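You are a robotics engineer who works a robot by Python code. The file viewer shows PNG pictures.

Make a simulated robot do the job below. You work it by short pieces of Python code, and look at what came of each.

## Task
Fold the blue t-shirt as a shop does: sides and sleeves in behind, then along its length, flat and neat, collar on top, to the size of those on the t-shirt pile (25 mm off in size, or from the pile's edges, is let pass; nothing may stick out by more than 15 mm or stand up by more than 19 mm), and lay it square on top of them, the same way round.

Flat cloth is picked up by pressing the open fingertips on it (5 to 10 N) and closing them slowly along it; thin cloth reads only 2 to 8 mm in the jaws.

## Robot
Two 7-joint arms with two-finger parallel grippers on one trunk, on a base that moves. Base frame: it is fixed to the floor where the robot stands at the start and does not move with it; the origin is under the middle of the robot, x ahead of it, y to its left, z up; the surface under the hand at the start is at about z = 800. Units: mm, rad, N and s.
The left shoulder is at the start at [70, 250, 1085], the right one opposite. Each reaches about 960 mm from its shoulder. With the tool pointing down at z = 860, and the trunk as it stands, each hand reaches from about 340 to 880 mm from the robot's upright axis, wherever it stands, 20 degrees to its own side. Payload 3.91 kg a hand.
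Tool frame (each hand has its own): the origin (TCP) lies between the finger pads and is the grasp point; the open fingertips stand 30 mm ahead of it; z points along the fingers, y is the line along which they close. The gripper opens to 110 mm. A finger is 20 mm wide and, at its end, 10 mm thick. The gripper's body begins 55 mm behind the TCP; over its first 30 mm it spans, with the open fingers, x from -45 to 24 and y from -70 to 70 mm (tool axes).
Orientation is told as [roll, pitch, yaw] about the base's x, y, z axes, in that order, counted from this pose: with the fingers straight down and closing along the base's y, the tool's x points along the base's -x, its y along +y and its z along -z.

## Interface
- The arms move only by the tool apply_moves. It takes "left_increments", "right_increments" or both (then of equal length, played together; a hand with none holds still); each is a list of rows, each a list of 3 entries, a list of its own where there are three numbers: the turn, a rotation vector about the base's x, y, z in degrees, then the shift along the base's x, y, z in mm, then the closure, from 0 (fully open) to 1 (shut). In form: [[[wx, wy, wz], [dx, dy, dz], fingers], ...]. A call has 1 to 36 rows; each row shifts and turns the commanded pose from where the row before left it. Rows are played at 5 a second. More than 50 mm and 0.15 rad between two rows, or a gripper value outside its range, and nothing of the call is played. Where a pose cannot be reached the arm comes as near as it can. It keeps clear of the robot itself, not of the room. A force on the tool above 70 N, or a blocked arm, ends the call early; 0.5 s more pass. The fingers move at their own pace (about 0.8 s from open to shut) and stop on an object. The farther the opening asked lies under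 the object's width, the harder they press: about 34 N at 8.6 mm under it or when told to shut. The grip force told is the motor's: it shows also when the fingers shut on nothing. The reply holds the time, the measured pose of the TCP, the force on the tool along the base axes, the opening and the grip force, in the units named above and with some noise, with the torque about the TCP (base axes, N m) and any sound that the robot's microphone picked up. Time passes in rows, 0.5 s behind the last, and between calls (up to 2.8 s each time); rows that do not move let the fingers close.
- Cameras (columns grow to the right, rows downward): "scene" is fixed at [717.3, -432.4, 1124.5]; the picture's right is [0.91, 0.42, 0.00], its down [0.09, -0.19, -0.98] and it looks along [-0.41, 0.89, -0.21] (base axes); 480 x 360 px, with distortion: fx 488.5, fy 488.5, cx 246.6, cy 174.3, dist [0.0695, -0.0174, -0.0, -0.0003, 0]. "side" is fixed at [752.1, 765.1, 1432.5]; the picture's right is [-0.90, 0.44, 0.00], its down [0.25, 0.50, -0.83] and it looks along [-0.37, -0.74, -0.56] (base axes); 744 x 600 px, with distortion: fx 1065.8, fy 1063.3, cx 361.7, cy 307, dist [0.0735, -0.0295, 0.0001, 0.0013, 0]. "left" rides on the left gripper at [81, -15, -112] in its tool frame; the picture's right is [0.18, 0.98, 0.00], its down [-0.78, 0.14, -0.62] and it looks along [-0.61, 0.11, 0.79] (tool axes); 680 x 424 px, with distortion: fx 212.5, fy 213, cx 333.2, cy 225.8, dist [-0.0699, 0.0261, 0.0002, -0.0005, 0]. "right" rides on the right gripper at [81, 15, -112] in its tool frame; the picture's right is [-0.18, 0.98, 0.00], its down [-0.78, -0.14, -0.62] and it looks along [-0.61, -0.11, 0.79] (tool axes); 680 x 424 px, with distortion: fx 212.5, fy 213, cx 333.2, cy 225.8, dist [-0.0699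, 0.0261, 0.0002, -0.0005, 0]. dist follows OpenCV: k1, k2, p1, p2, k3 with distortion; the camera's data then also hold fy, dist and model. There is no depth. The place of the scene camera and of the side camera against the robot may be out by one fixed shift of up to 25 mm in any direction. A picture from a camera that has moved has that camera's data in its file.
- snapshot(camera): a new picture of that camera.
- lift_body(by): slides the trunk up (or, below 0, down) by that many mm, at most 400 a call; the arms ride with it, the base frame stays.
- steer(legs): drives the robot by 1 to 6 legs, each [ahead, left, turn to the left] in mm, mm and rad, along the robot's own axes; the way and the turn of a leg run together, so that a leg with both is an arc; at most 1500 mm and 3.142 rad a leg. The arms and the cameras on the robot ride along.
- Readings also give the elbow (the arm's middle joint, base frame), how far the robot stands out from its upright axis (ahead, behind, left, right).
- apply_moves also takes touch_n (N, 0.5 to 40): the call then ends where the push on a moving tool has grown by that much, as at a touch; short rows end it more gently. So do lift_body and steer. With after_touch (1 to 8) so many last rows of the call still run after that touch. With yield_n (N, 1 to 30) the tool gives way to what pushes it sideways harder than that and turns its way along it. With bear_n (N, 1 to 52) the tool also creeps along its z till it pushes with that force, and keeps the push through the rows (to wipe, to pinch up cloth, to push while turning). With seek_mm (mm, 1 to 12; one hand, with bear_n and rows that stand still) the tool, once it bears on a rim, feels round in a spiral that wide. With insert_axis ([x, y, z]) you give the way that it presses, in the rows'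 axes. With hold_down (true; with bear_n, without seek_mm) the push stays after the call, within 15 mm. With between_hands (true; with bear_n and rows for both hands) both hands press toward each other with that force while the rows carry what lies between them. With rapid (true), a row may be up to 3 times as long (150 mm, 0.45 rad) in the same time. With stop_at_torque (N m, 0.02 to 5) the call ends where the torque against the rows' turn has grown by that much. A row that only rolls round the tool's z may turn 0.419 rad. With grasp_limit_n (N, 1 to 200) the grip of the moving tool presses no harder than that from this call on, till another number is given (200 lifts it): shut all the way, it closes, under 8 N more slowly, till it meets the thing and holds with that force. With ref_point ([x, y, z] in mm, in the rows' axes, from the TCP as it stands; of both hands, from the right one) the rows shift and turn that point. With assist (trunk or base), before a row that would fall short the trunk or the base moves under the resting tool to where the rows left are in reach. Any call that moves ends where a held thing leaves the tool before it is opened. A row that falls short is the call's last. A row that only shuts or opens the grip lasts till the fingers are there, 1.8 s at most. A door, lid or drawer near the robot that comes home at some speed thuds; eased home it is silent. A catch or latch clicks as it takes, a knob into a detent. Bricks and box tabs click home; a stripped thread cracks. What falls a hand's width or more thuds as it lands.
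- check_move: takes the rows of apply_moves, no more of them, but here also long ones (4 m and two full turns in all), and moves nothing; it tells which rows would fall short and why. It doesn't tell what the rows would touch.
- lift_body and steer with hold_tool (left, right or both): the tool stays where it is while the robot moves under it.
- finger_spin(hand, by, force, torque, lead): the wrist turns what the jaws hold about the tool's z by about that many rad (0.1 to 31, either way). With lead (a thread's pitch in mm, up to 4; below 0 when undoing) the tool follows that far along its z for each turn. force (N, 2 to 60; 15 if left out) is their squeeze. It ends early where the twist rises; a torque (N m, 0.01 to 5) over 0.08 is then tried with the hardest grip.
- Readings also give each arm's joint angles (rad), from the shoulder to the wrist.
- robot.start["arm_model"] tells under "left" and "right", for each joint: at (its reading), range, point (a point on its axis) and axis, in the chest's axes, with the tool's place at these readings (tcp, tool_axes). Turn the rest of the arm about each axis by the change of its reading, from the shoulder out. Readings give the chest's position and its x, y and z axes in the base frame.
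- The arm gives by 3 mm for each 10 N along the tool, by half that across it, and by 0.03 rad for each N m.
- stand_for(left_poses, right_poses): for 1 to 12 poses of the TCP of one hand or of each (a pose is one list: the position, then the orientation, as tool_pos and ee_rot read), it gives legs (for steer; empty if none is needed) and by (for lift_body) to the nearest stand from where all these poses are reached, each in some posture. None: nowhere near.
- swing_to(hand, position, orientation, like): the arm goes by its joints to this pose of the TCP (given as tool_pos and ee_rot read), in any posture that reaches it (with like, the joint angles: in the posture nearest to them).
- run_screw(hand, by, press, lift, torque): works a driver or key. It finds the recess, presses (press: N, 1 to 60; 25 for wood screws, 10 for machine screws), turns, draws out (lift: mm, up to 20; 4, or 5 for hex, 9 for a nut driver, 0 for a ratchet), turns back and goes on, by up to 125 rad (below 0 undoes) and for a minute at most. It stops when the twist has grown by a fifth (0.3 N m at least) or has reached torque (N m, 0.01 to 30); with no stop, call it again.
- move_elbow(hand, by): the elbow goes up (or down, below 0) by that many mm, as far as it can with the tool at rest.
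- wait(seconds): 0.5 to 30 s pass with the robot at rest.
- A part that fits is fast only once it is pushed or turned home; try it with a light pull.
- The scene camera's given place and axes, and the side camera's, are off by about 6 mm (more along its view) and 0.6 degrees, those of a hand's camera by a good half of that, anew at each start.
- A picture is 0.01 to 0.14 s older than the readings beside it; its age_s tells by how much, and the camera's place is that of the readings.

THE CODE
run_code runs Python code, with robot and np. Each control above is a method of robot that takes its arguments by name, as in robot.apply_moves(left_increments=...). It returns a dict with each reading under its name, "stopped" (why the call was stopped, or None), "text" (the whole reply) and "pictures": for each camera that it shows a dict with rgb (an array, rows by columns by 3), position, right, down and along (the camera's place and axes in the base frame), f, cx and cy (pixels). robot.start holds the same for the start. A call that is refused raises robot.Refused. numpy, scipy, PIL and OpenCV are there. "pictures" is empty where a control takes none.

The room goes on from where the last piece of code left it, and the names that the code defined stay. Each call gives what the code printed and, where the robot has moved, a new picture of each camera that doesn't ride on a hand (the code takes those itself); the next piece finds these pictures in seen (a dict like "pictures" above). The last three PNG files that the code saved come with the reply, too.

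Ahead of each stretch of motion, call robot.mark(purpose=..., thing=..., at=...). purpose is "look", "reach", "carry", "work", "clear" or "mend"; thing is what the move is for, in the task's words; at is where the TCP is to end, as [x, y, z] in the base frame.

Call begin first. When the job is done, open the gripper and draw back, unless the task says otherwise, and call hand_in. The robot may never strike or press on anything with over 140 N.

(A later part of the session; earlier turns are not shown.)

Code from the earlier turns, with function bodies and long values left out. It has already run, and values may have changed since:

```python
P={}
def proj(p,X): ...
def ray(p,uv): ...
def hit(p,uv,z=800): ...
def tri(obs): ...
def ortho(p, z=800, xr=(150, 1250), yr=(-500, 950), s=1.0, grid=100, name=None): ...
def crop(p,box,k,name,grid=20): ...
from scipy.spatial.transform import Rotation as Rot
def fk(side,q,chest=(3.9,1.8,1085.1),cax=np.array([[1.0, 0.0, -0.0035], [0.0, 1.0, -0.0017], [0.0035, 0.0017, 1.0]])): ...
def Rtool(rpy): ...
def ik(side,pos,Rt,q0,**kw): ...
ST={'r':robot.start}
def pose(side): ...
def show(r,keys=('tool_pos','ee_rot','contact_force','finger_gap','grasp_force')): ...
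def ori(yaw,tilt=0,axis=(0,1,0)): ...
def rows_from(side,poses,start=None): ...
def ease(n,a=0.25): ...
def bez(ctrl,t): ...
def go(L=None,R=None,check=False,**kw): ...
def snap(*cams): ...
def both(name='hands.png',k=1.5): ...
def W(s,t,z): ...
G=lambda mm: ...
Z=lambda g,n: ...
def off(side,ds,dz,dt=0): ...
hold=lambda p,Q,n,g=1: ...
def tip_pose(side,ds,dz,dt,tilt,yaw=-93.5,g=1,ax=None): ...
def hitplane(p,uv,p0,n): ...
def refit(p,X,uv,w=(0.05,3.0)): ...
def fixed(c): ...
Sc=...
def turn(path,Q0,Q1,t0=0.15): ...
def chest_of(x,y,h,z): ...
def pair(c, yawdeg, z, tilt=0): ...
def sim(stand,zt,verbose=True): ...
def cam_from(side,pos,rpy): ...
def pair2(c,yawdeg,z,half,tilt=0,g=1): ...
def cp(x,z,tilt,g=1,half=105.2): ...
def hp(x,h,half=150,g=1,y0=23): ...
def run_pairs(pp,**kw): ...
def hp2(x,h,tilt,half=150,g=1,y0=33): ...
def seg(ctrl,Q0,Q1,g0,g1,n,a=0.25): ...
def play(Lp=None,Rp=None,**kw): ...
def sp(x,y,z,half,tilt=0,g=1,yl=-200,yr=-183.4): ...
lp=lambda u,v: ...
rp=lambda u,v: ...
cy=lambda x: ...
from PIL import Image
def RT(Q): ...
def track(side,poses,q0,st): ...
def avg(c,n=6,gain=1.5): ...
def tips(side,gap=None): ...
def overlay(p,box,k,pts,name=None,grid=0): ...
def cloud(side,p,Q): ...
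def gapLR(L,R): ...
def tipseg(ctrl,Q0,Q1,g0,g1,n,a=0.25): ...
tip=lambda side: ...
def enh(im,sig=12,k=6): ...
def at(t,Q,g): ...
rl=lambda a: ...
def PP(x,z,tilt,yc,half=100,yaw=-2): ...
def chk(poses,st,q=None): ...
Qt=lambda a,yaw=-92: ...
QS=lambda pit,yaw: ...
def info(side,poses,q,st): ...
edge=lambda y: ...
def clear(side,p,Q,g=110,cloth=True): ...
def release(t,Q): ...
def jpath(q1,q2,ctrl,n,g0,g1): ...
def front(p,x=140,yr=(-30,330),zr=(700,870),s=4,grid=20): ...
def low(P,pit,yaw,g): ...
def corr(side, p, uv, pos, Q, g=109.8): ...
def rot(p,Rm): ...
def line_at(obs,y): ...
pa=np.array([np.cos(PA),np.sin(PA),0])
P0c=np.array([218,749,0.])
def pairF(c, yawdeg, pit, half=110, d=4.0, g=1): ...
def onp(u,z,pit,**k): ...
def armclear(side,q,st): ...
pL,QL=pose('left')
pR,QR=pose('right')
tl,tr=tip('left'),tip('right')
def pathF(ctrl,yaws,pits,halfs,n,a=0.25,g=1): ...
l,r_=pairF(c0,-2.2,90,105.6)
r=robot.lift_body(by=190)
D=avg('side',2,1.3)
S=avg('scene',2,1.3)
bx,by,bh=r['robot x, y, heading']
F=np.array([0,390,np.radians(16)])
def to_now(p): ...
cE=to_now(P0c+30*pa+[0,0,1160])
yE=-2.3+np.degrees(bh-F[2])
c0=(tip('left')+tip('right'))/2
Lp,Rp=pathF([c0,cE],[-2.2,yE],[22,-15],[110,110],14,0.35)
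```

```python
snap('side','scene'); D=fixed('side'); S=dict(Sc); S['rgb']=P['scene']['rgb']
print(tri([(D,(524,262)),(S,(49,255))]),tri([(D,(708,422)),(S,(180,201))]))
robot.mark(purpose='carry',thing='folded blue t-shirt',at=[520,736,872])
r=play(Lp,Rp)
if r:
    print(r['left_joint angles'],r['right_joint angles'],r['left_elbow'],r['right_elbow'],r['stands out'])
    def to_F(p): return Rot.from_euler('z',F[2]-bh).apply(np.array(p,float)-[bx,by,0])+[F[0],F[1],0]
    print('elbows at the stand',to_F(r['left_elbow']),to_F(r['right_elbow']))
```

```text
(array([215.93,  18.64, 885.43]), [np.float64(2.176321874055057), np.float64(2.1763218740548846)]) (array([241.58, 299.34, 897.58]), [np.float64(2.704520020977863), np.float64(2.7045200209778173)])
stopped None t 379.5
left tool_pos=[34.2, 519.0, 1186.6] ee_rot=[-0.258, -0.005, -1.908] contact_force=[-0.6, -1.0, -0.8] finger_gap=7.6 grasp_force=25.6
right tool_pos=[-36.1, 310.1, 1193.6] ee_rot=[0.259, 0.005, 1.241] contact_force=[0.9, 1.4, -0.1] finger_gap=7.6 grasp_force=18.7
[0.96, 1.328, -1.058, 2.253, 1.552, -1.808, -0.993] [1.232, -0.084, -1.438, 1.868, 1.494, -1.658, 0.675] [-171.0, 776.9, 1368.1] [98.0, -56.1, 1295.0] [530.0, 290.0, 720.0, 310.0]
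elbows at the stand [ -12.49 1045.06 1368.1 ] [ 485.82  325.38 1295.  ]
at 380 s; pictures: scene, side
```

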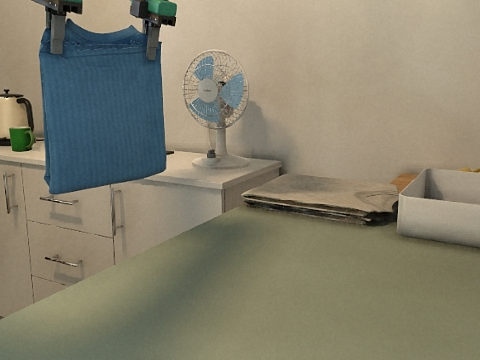

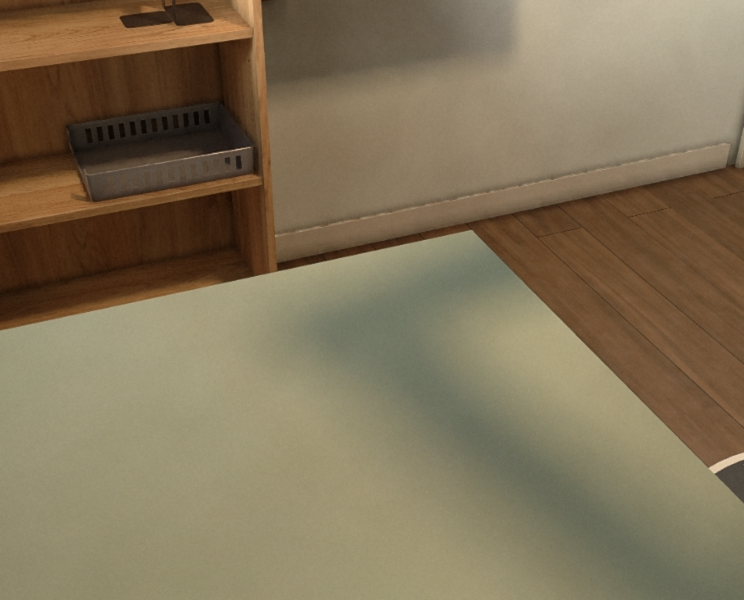

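```python
r=robot.steer(legs=[[378,190,0.293]]); ST['r']=r; show(r); print(r['robot x, y, heading'],r['left_elbow'],r['right_elbow'],tip('left'),tip('right'))
L_=avg('left',6,1.6); R_=avg('right',6,1.4); S=avg('scene',2,1.3); LP,RP=dict(L_),dict(R_)
a=ortho(rot(L_,Rot.identity()),830,(150,680),(520,980),1.8,20); b=ortho(R_,830,(150,680),(520,980),1.8,20)
im=Image.new('RGB',(a.width*2,a.height)); im.paste(a,(0,0)); im.paste(b,(a.width,0)); im.save('o1.png'); both()
crop(S,(160,0,480,260),4,'c1.png',0)
```

```text
stopped None t 383.1
left tool_pos=[253.3, 859.7, 1185.4] ee_rot=[-0.26, -0.007, -1.605] contact_force=[0.0, -0.9, -1.0] finger_gap=7.6 grasp_force=25.2
right tool_pos=[248.0, 639.8, 1192.8] ee_rot=[0.26, 0.007, 1.543] contact_force=[0.5, 2.0, -0.4] finger_gap=7.2 grasp_force=17.8
[3.0, 390.3, 0.292] [-20.0, 1044.2, 1367.0] [485.0, 329.0, 1294.9] [ 245.59  859.76 1156.41] [ 240.28  639.81 1163.81]
at 385 s; pictures: scene, side, o1.png, hands.png, c1.png
```

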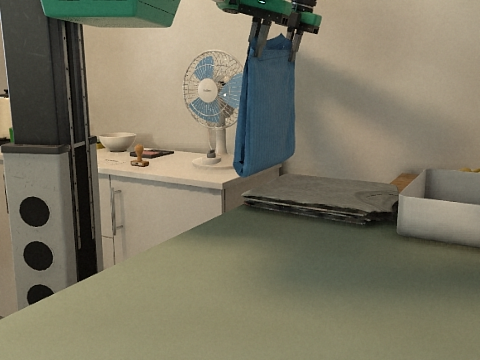

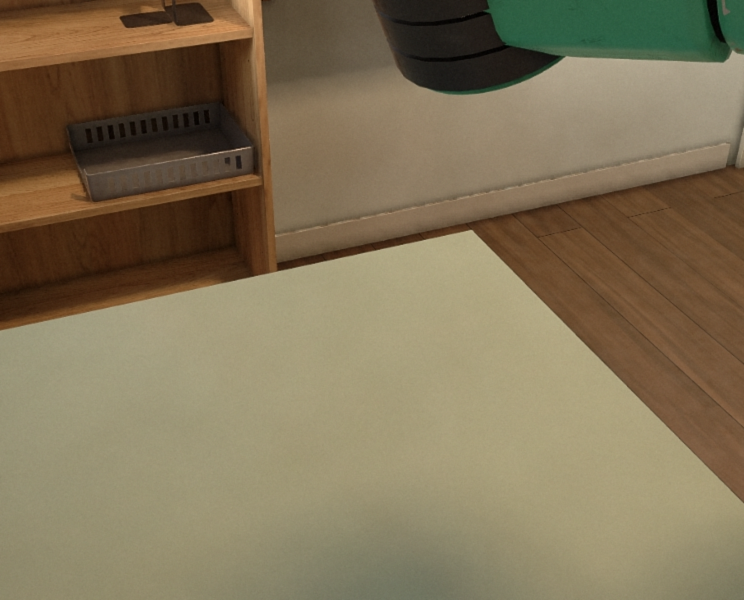

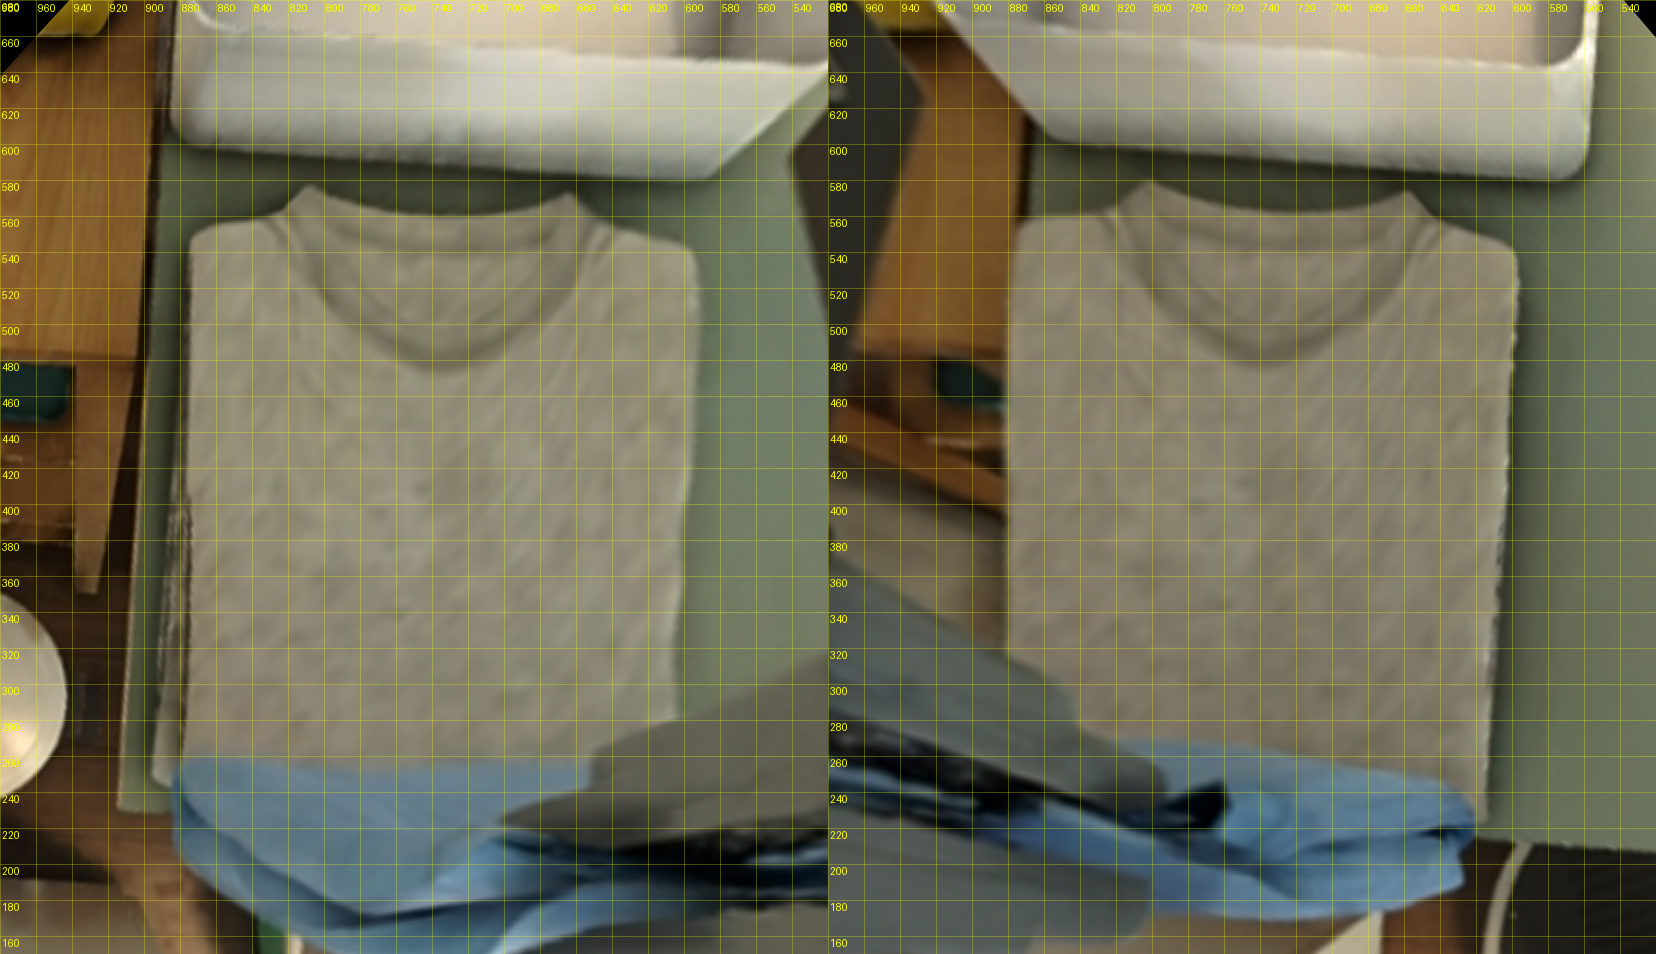

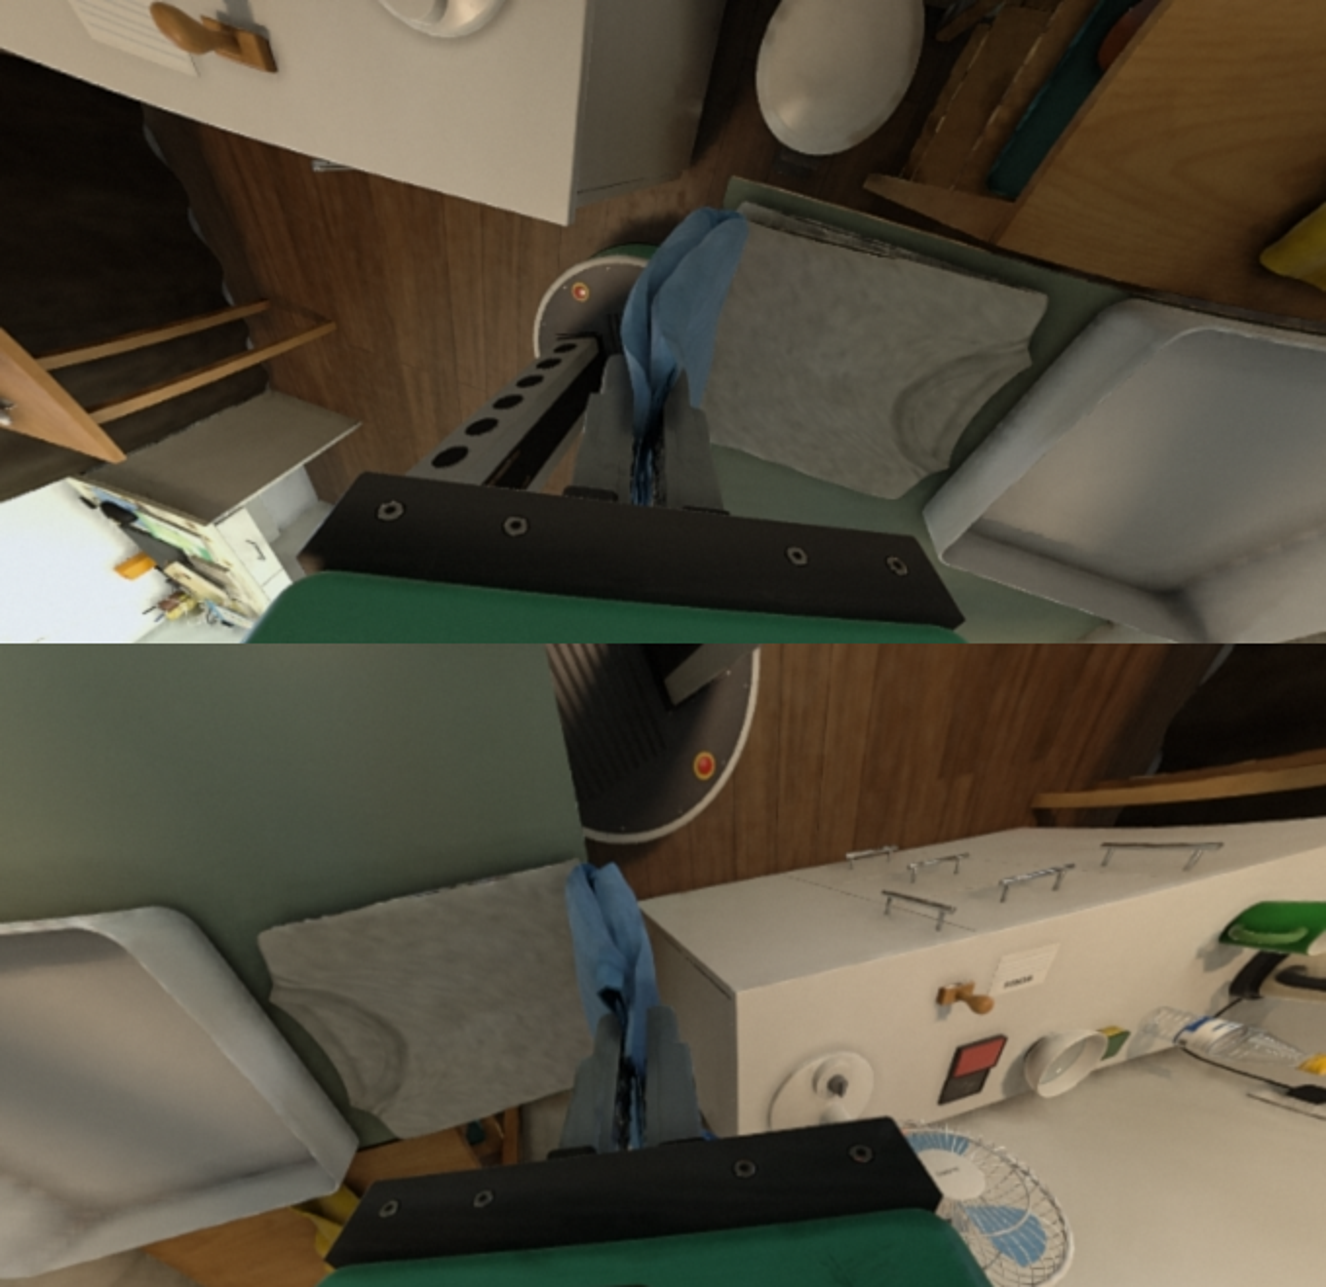

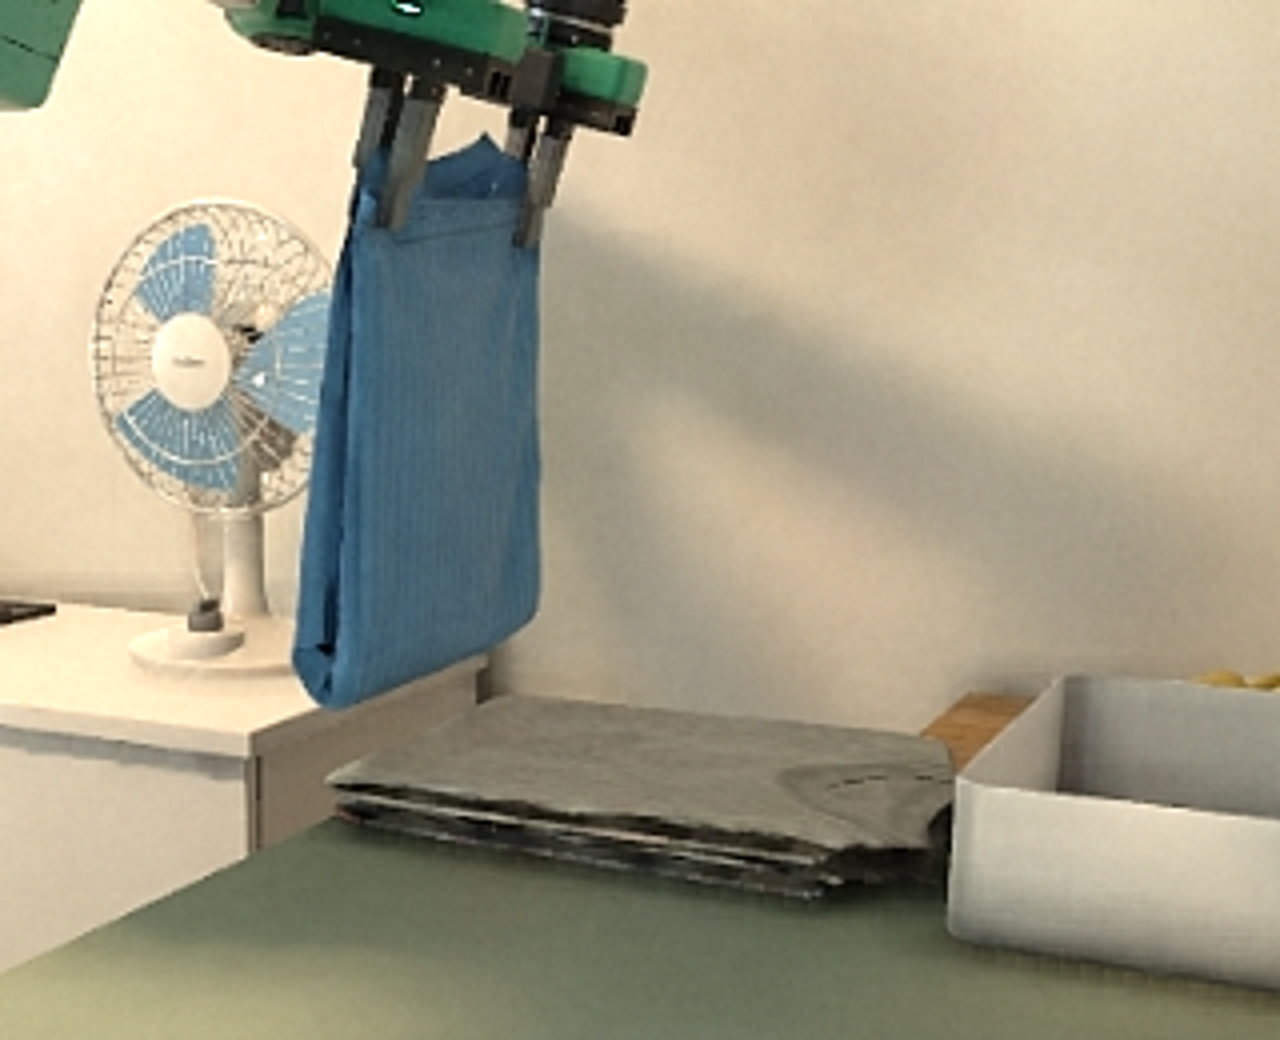

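```python
PA=np.radians(-2.2); pa=np.array([np.cos(PA),np.sin(PA),0]); pb=np.array([-pa[1],pa[0],0])
def pairP(x,y,z,pit,phi,g=1,half=110,d=4.0):
    out=[]; cd=np.sin(np.radians(phi))*pa+np.array([0,0,np.cos(np.radians(phi))])
    for sg,yw in((1,-90),(-1,90)):
        Q=ori(-2.2+yw,-pit,pb); out.append((np.array([x,y,z])+sg*half*pb-sg*d*cd-30*Q.apply([0,0,-1]),Q,g))
    return out
from scipy.interpolate import PchipInterpolator
W=np.array([[243,749.8,1160,-15,0],[246,747,1128,-16,0],[262,746,1105,-17,5],[312,745,1066,-20,15],[377,743.5,1007,-23,30],[442,742,937,-25,45],[485,741,885,-25,65],[507,740.5,848,-25,85]])
sW=np.r_[0,np.cumsum(np.linalg.norm(np.diff(W[:,:3],axis=0),axis=1))]; fW=PchipInterpolator(sW,W)
def lay(s0,s1,n,a=0.25):
    Pp=[pairP(*fW(s0+(s1-s0)*t)) for t in ease(n,a)]; return [p[0] for p in Pp],[p[1] for p in Pp]
Lp,Rp=lay(0,sW[-1],24); print(robot.check_move(left_increments=rows_from('left',Lp),right_increments=rows_from('right',Rp))['text'])
Lp,Rp=lay(0,sW[5],17)
r=play(Lp,Rp)
if r:
    print(r['left_joint angles'],r['right_joint angles'],r['left_elbow'],r['right_elbow'])
    L_=avg('left',4,1.8); R_=avg('right',4,1.6); S=avg('scene',3,1.3)
    a=ortho(L_,842,(150,680),(520,980),1.8,20); b=ortho(R_,842,(150,680),(520,980),1.8,20)
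    im=Image.new('RGB',(a.width*2,a.height)); im.paste(a,(0,0)); im.paste(b,(a.width,0)); im.save('o1.png'); both()
    crop(S,(200,80,440,250),5,'c1.png',0)
```

```text
every row is in reach
stopped None t 388.7
left tool_pos=[455.3, 850.4, 961.9] ee_rot=[-0.434, 0.005, -1.611] contact_force=[-0.2, -0.7, -0.7] finger_gap=7.6 grasp_force=25.5
right tool_pos=[453.0, 630.8, 967.9] ee_rot=[0.433, -0.002, 1.531] contact_force=[0.3, 1.6, 0.4] finger_gap=7.2 grasp_force=18.2
[0.935, 0.654, -1.281, 1.302, 1.237, -1.747, -1.278] [1.021, 0.058, -1.504, 1.19, 1.477, -1.443, -0.141] [188.0, 943.9, 1234.0] [468.9, 265.9, 1216.1]
at 389 s; pictures: scene, side, o1.png, hands.png, c1.png
```

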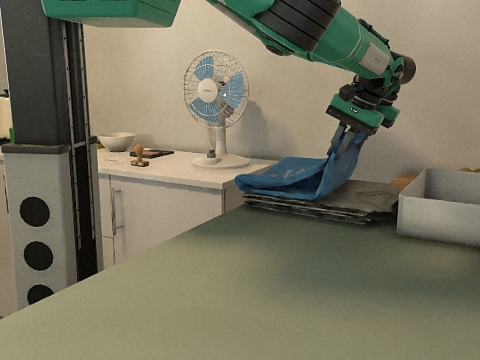

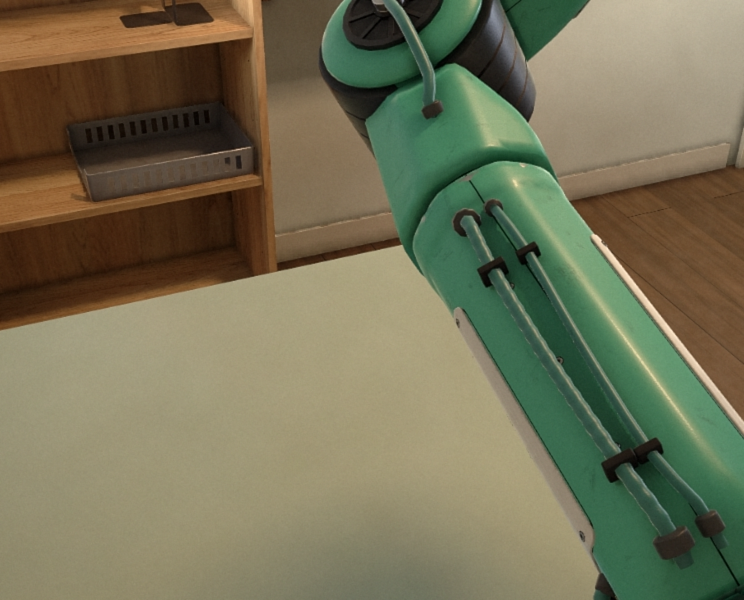

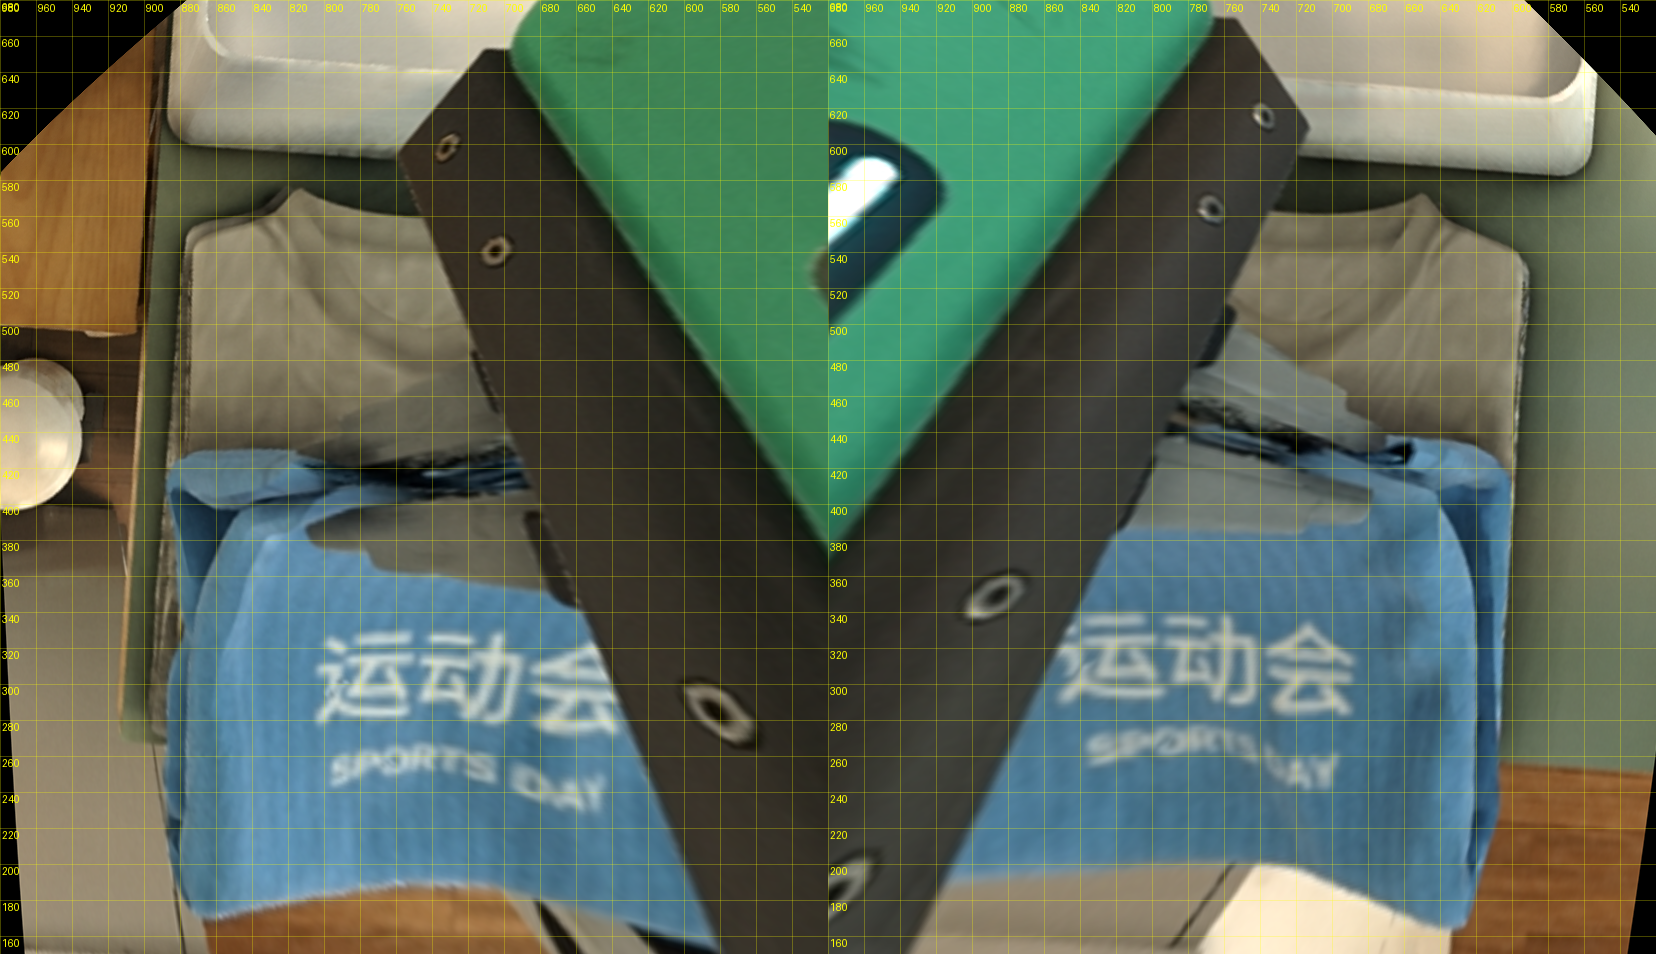

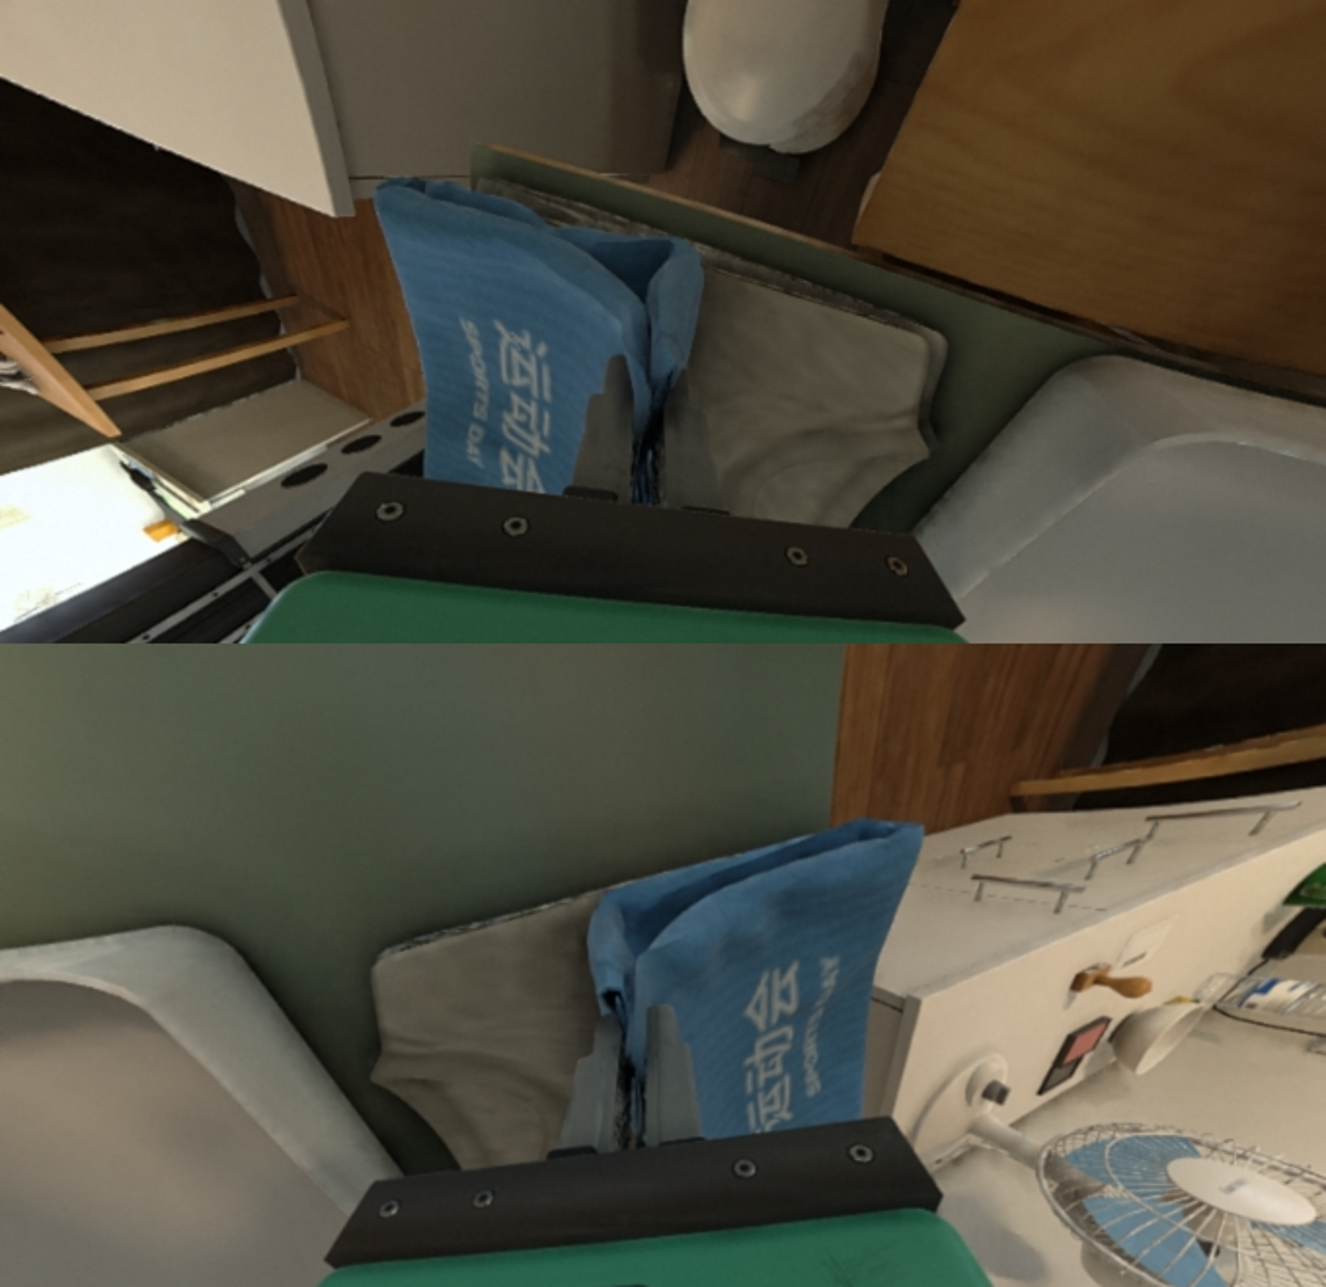

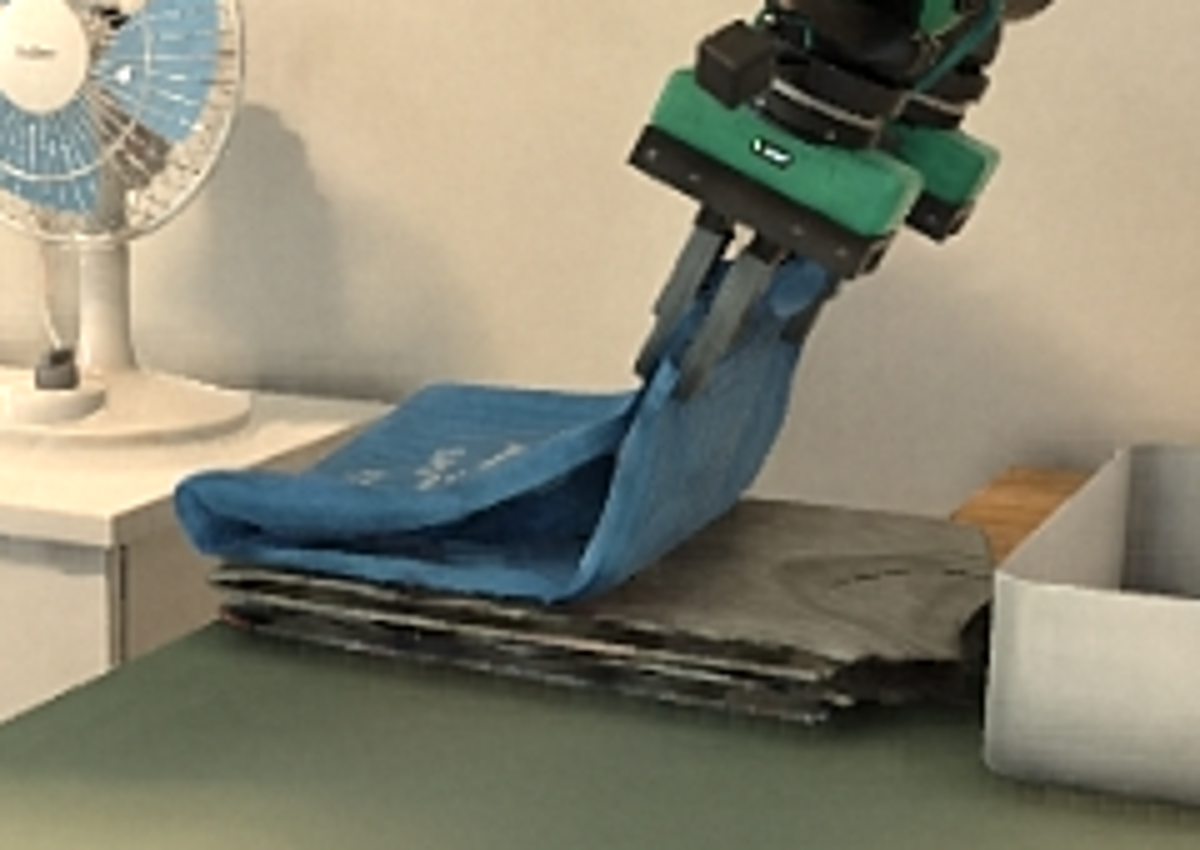

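```python
W[6]=[488,741,888,-25,65]; W[7]=[509,740.5,850,-25,85]
sW=np.r_[0,np.cumsum(np.linalg.norm(np.diff(W[:,:3],axis=0),axis=1))]; fW=PchipInterpolator(sW,W)
Lp,Rp=lay(sW[5],sW[-1],7)
r=play(Lp,Rp)
if r:
    print(tip('left'),tip('right'))
    L_=avg('left',4,1.8); R_=avg('right',4,1.6); S=avg('scene',6,1.3)
    a=ortho(L_,835,(150,680),(520,980),1.8,20); b=ortho(R_,835,(150,680),(520,980),1.8,20)
    im=Image.new('RGB',(a.width*2,a.height)); im.paste(a,(0,0)); im.paste(b,(a.width,0)); im.save('o1.png'); both()
    crop(S,(220,120,420,240),7,'c1.png',10)
```

```text
stopped None t 391.3
left tool_pos=[521.6, 849.9, 878.8] ee_rot=[-0.441, -0.003, -1.613] contact_force=[-1.5, -0.4, 5.9] finger_gap=8.7 grasp_force=20.8
right tool_pos=[521.4, 630.1, 879.0] ee_rot=[0.447, 0.002, 1.53] contact_force=[-0.3, 2.4, 5.9] finger_gap=8.0 grasp_force=20.6
[508.8  850.36 851.67] [508.44 630.57 851.95]
at 391 s; pictures: scene, side, o1.png, hands.png, c1.png
```

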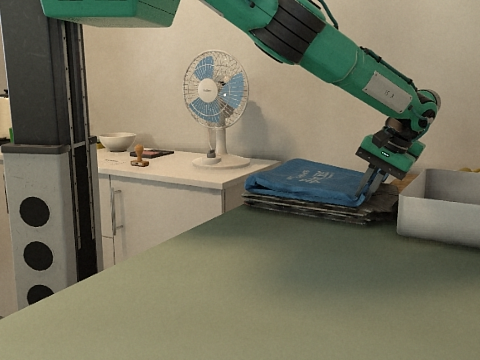

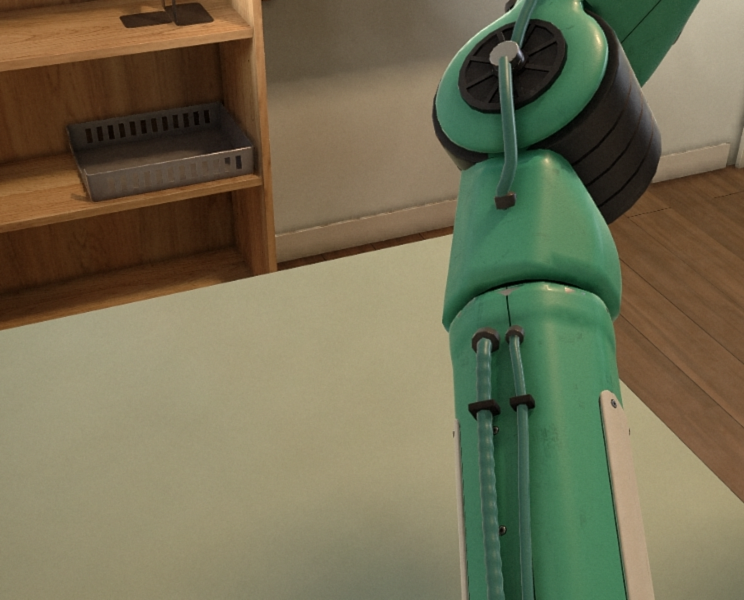

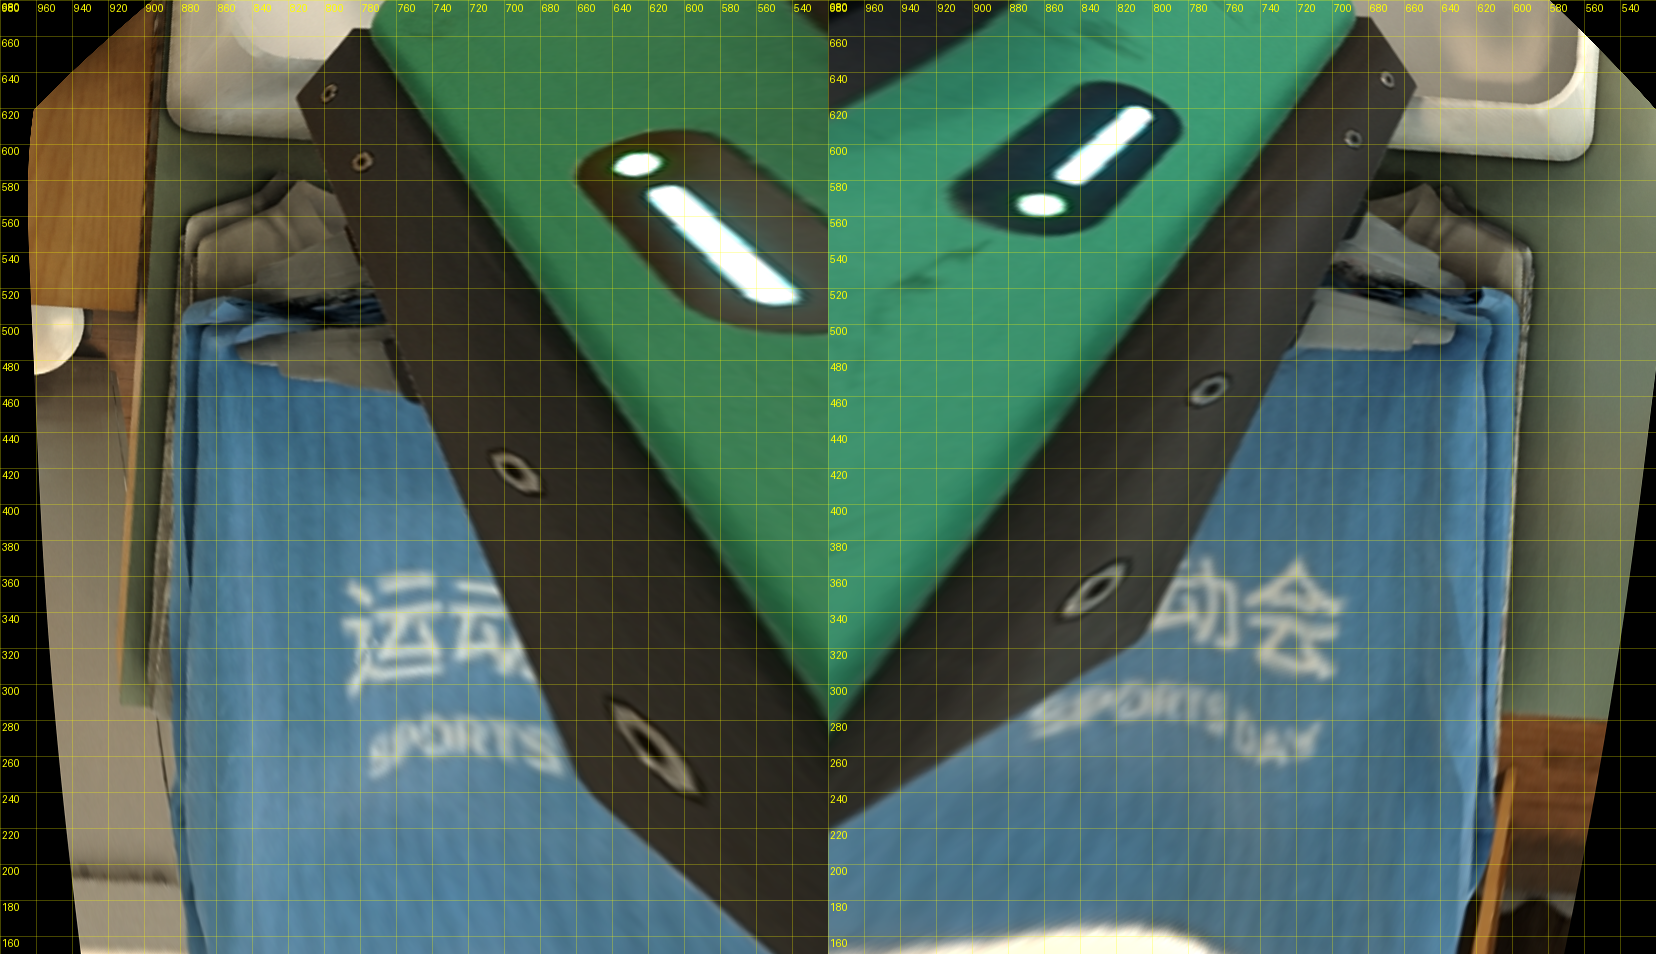

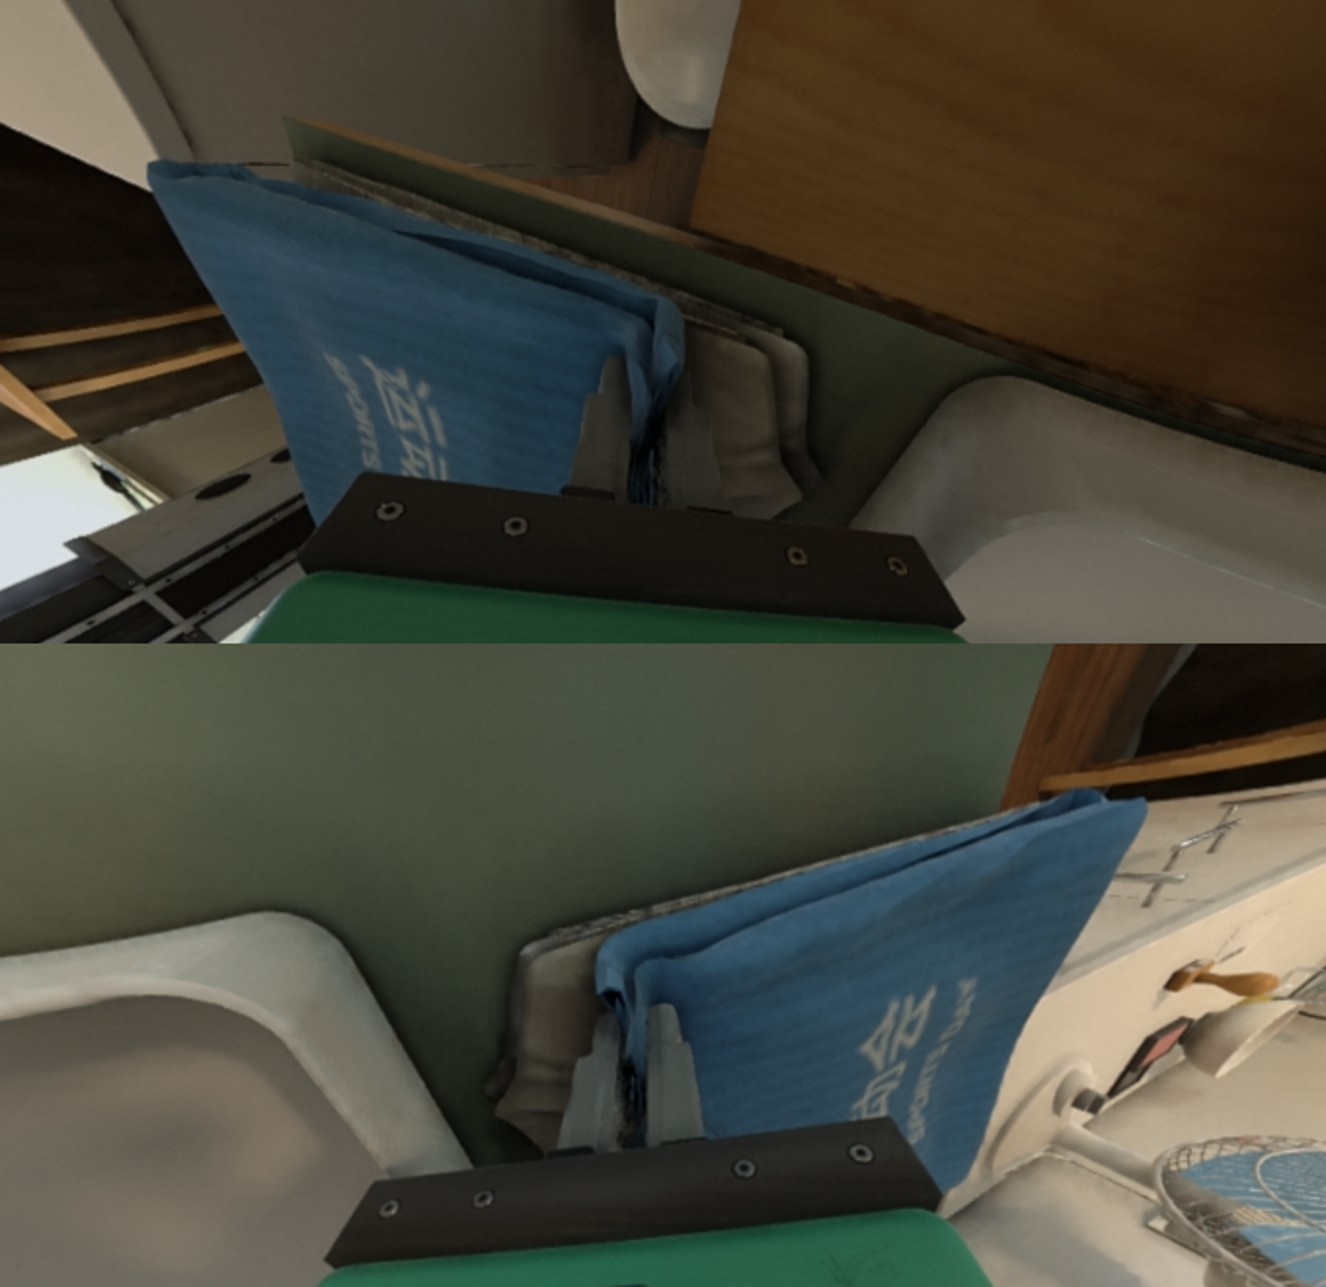

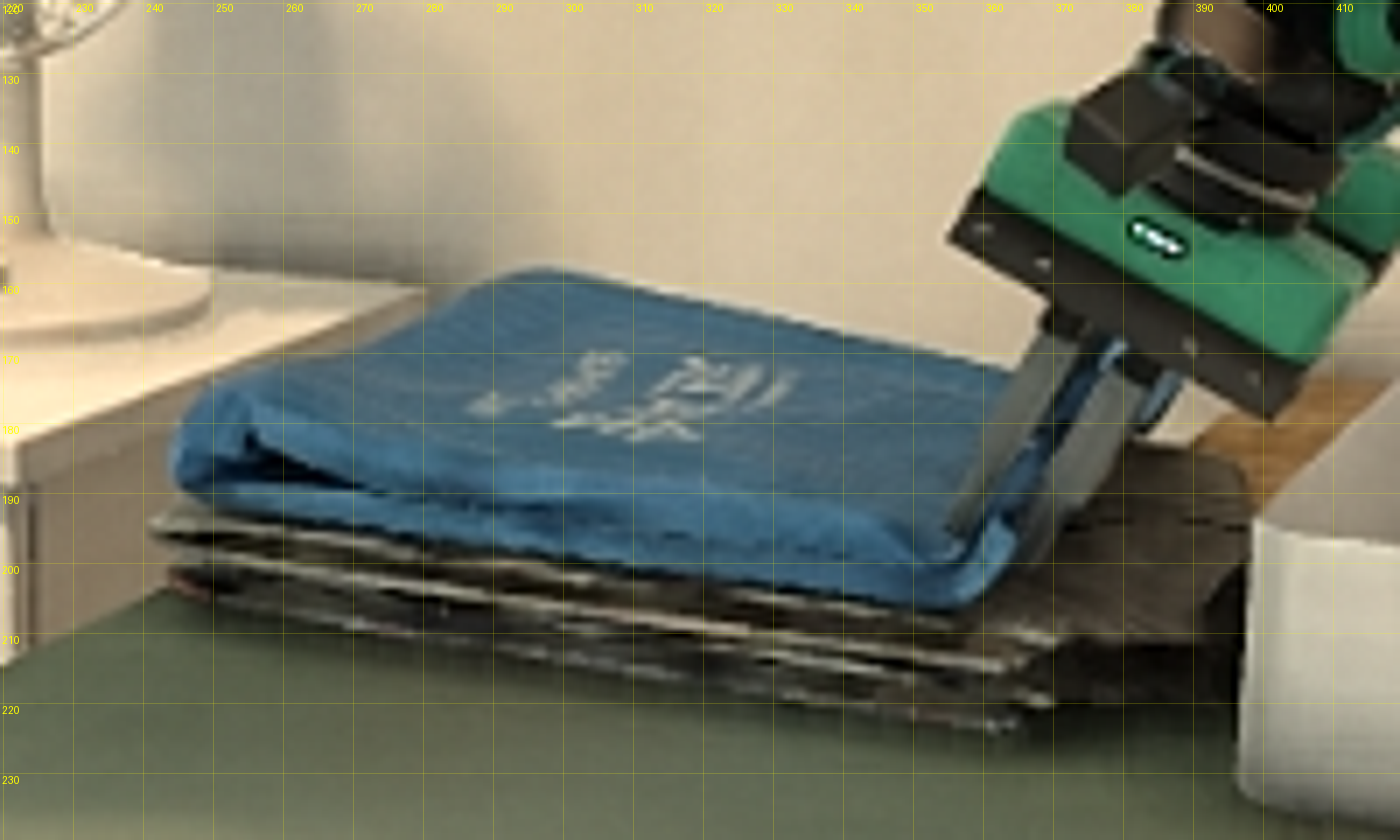

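```python
print(pa,pb)
print(pose('left'),pose('right'))
pl=avg('left',4,1.0); pr=avg('right',4,1.0); ps=avg('scene',6,1.0)
from PIL import Image
Image.fromarray(np.clip(pl['rgb'],0,255).astype(np.uint8)).resize((1360,848),Image.LANCZOS).save('l.png')
Image.fromarray(np.clip(pr['rgb'],0,255).astype(np.uint8)).resize((1360,848),Image.LANCZOS).save('r.png')
crop(ps,(220,100,440,240),5,'s.png')
```

```text
[ 1.   -0.04  0.  ] [0.04 1.   0.  ]
(array([521.6, 849.9, 878.8]), Rotation.from_matrix(array([[-0.04,  0.9 ,  0.43],
                            [-1.  , -0.04, -0.02],
                            [ 0.  , -0.43,  0.9 ]]))) (array([521.4, 630.1, 879. ]), Rotation.from_matrix(array([[ 0.04, -0.9 ,  0.43],
                            [ 1.  ,  0.04, -0.02],
                            [-0.  ,  0.43,  0.9 ]])))
at 391 s; pictures: l.png, r.png, s.png
```

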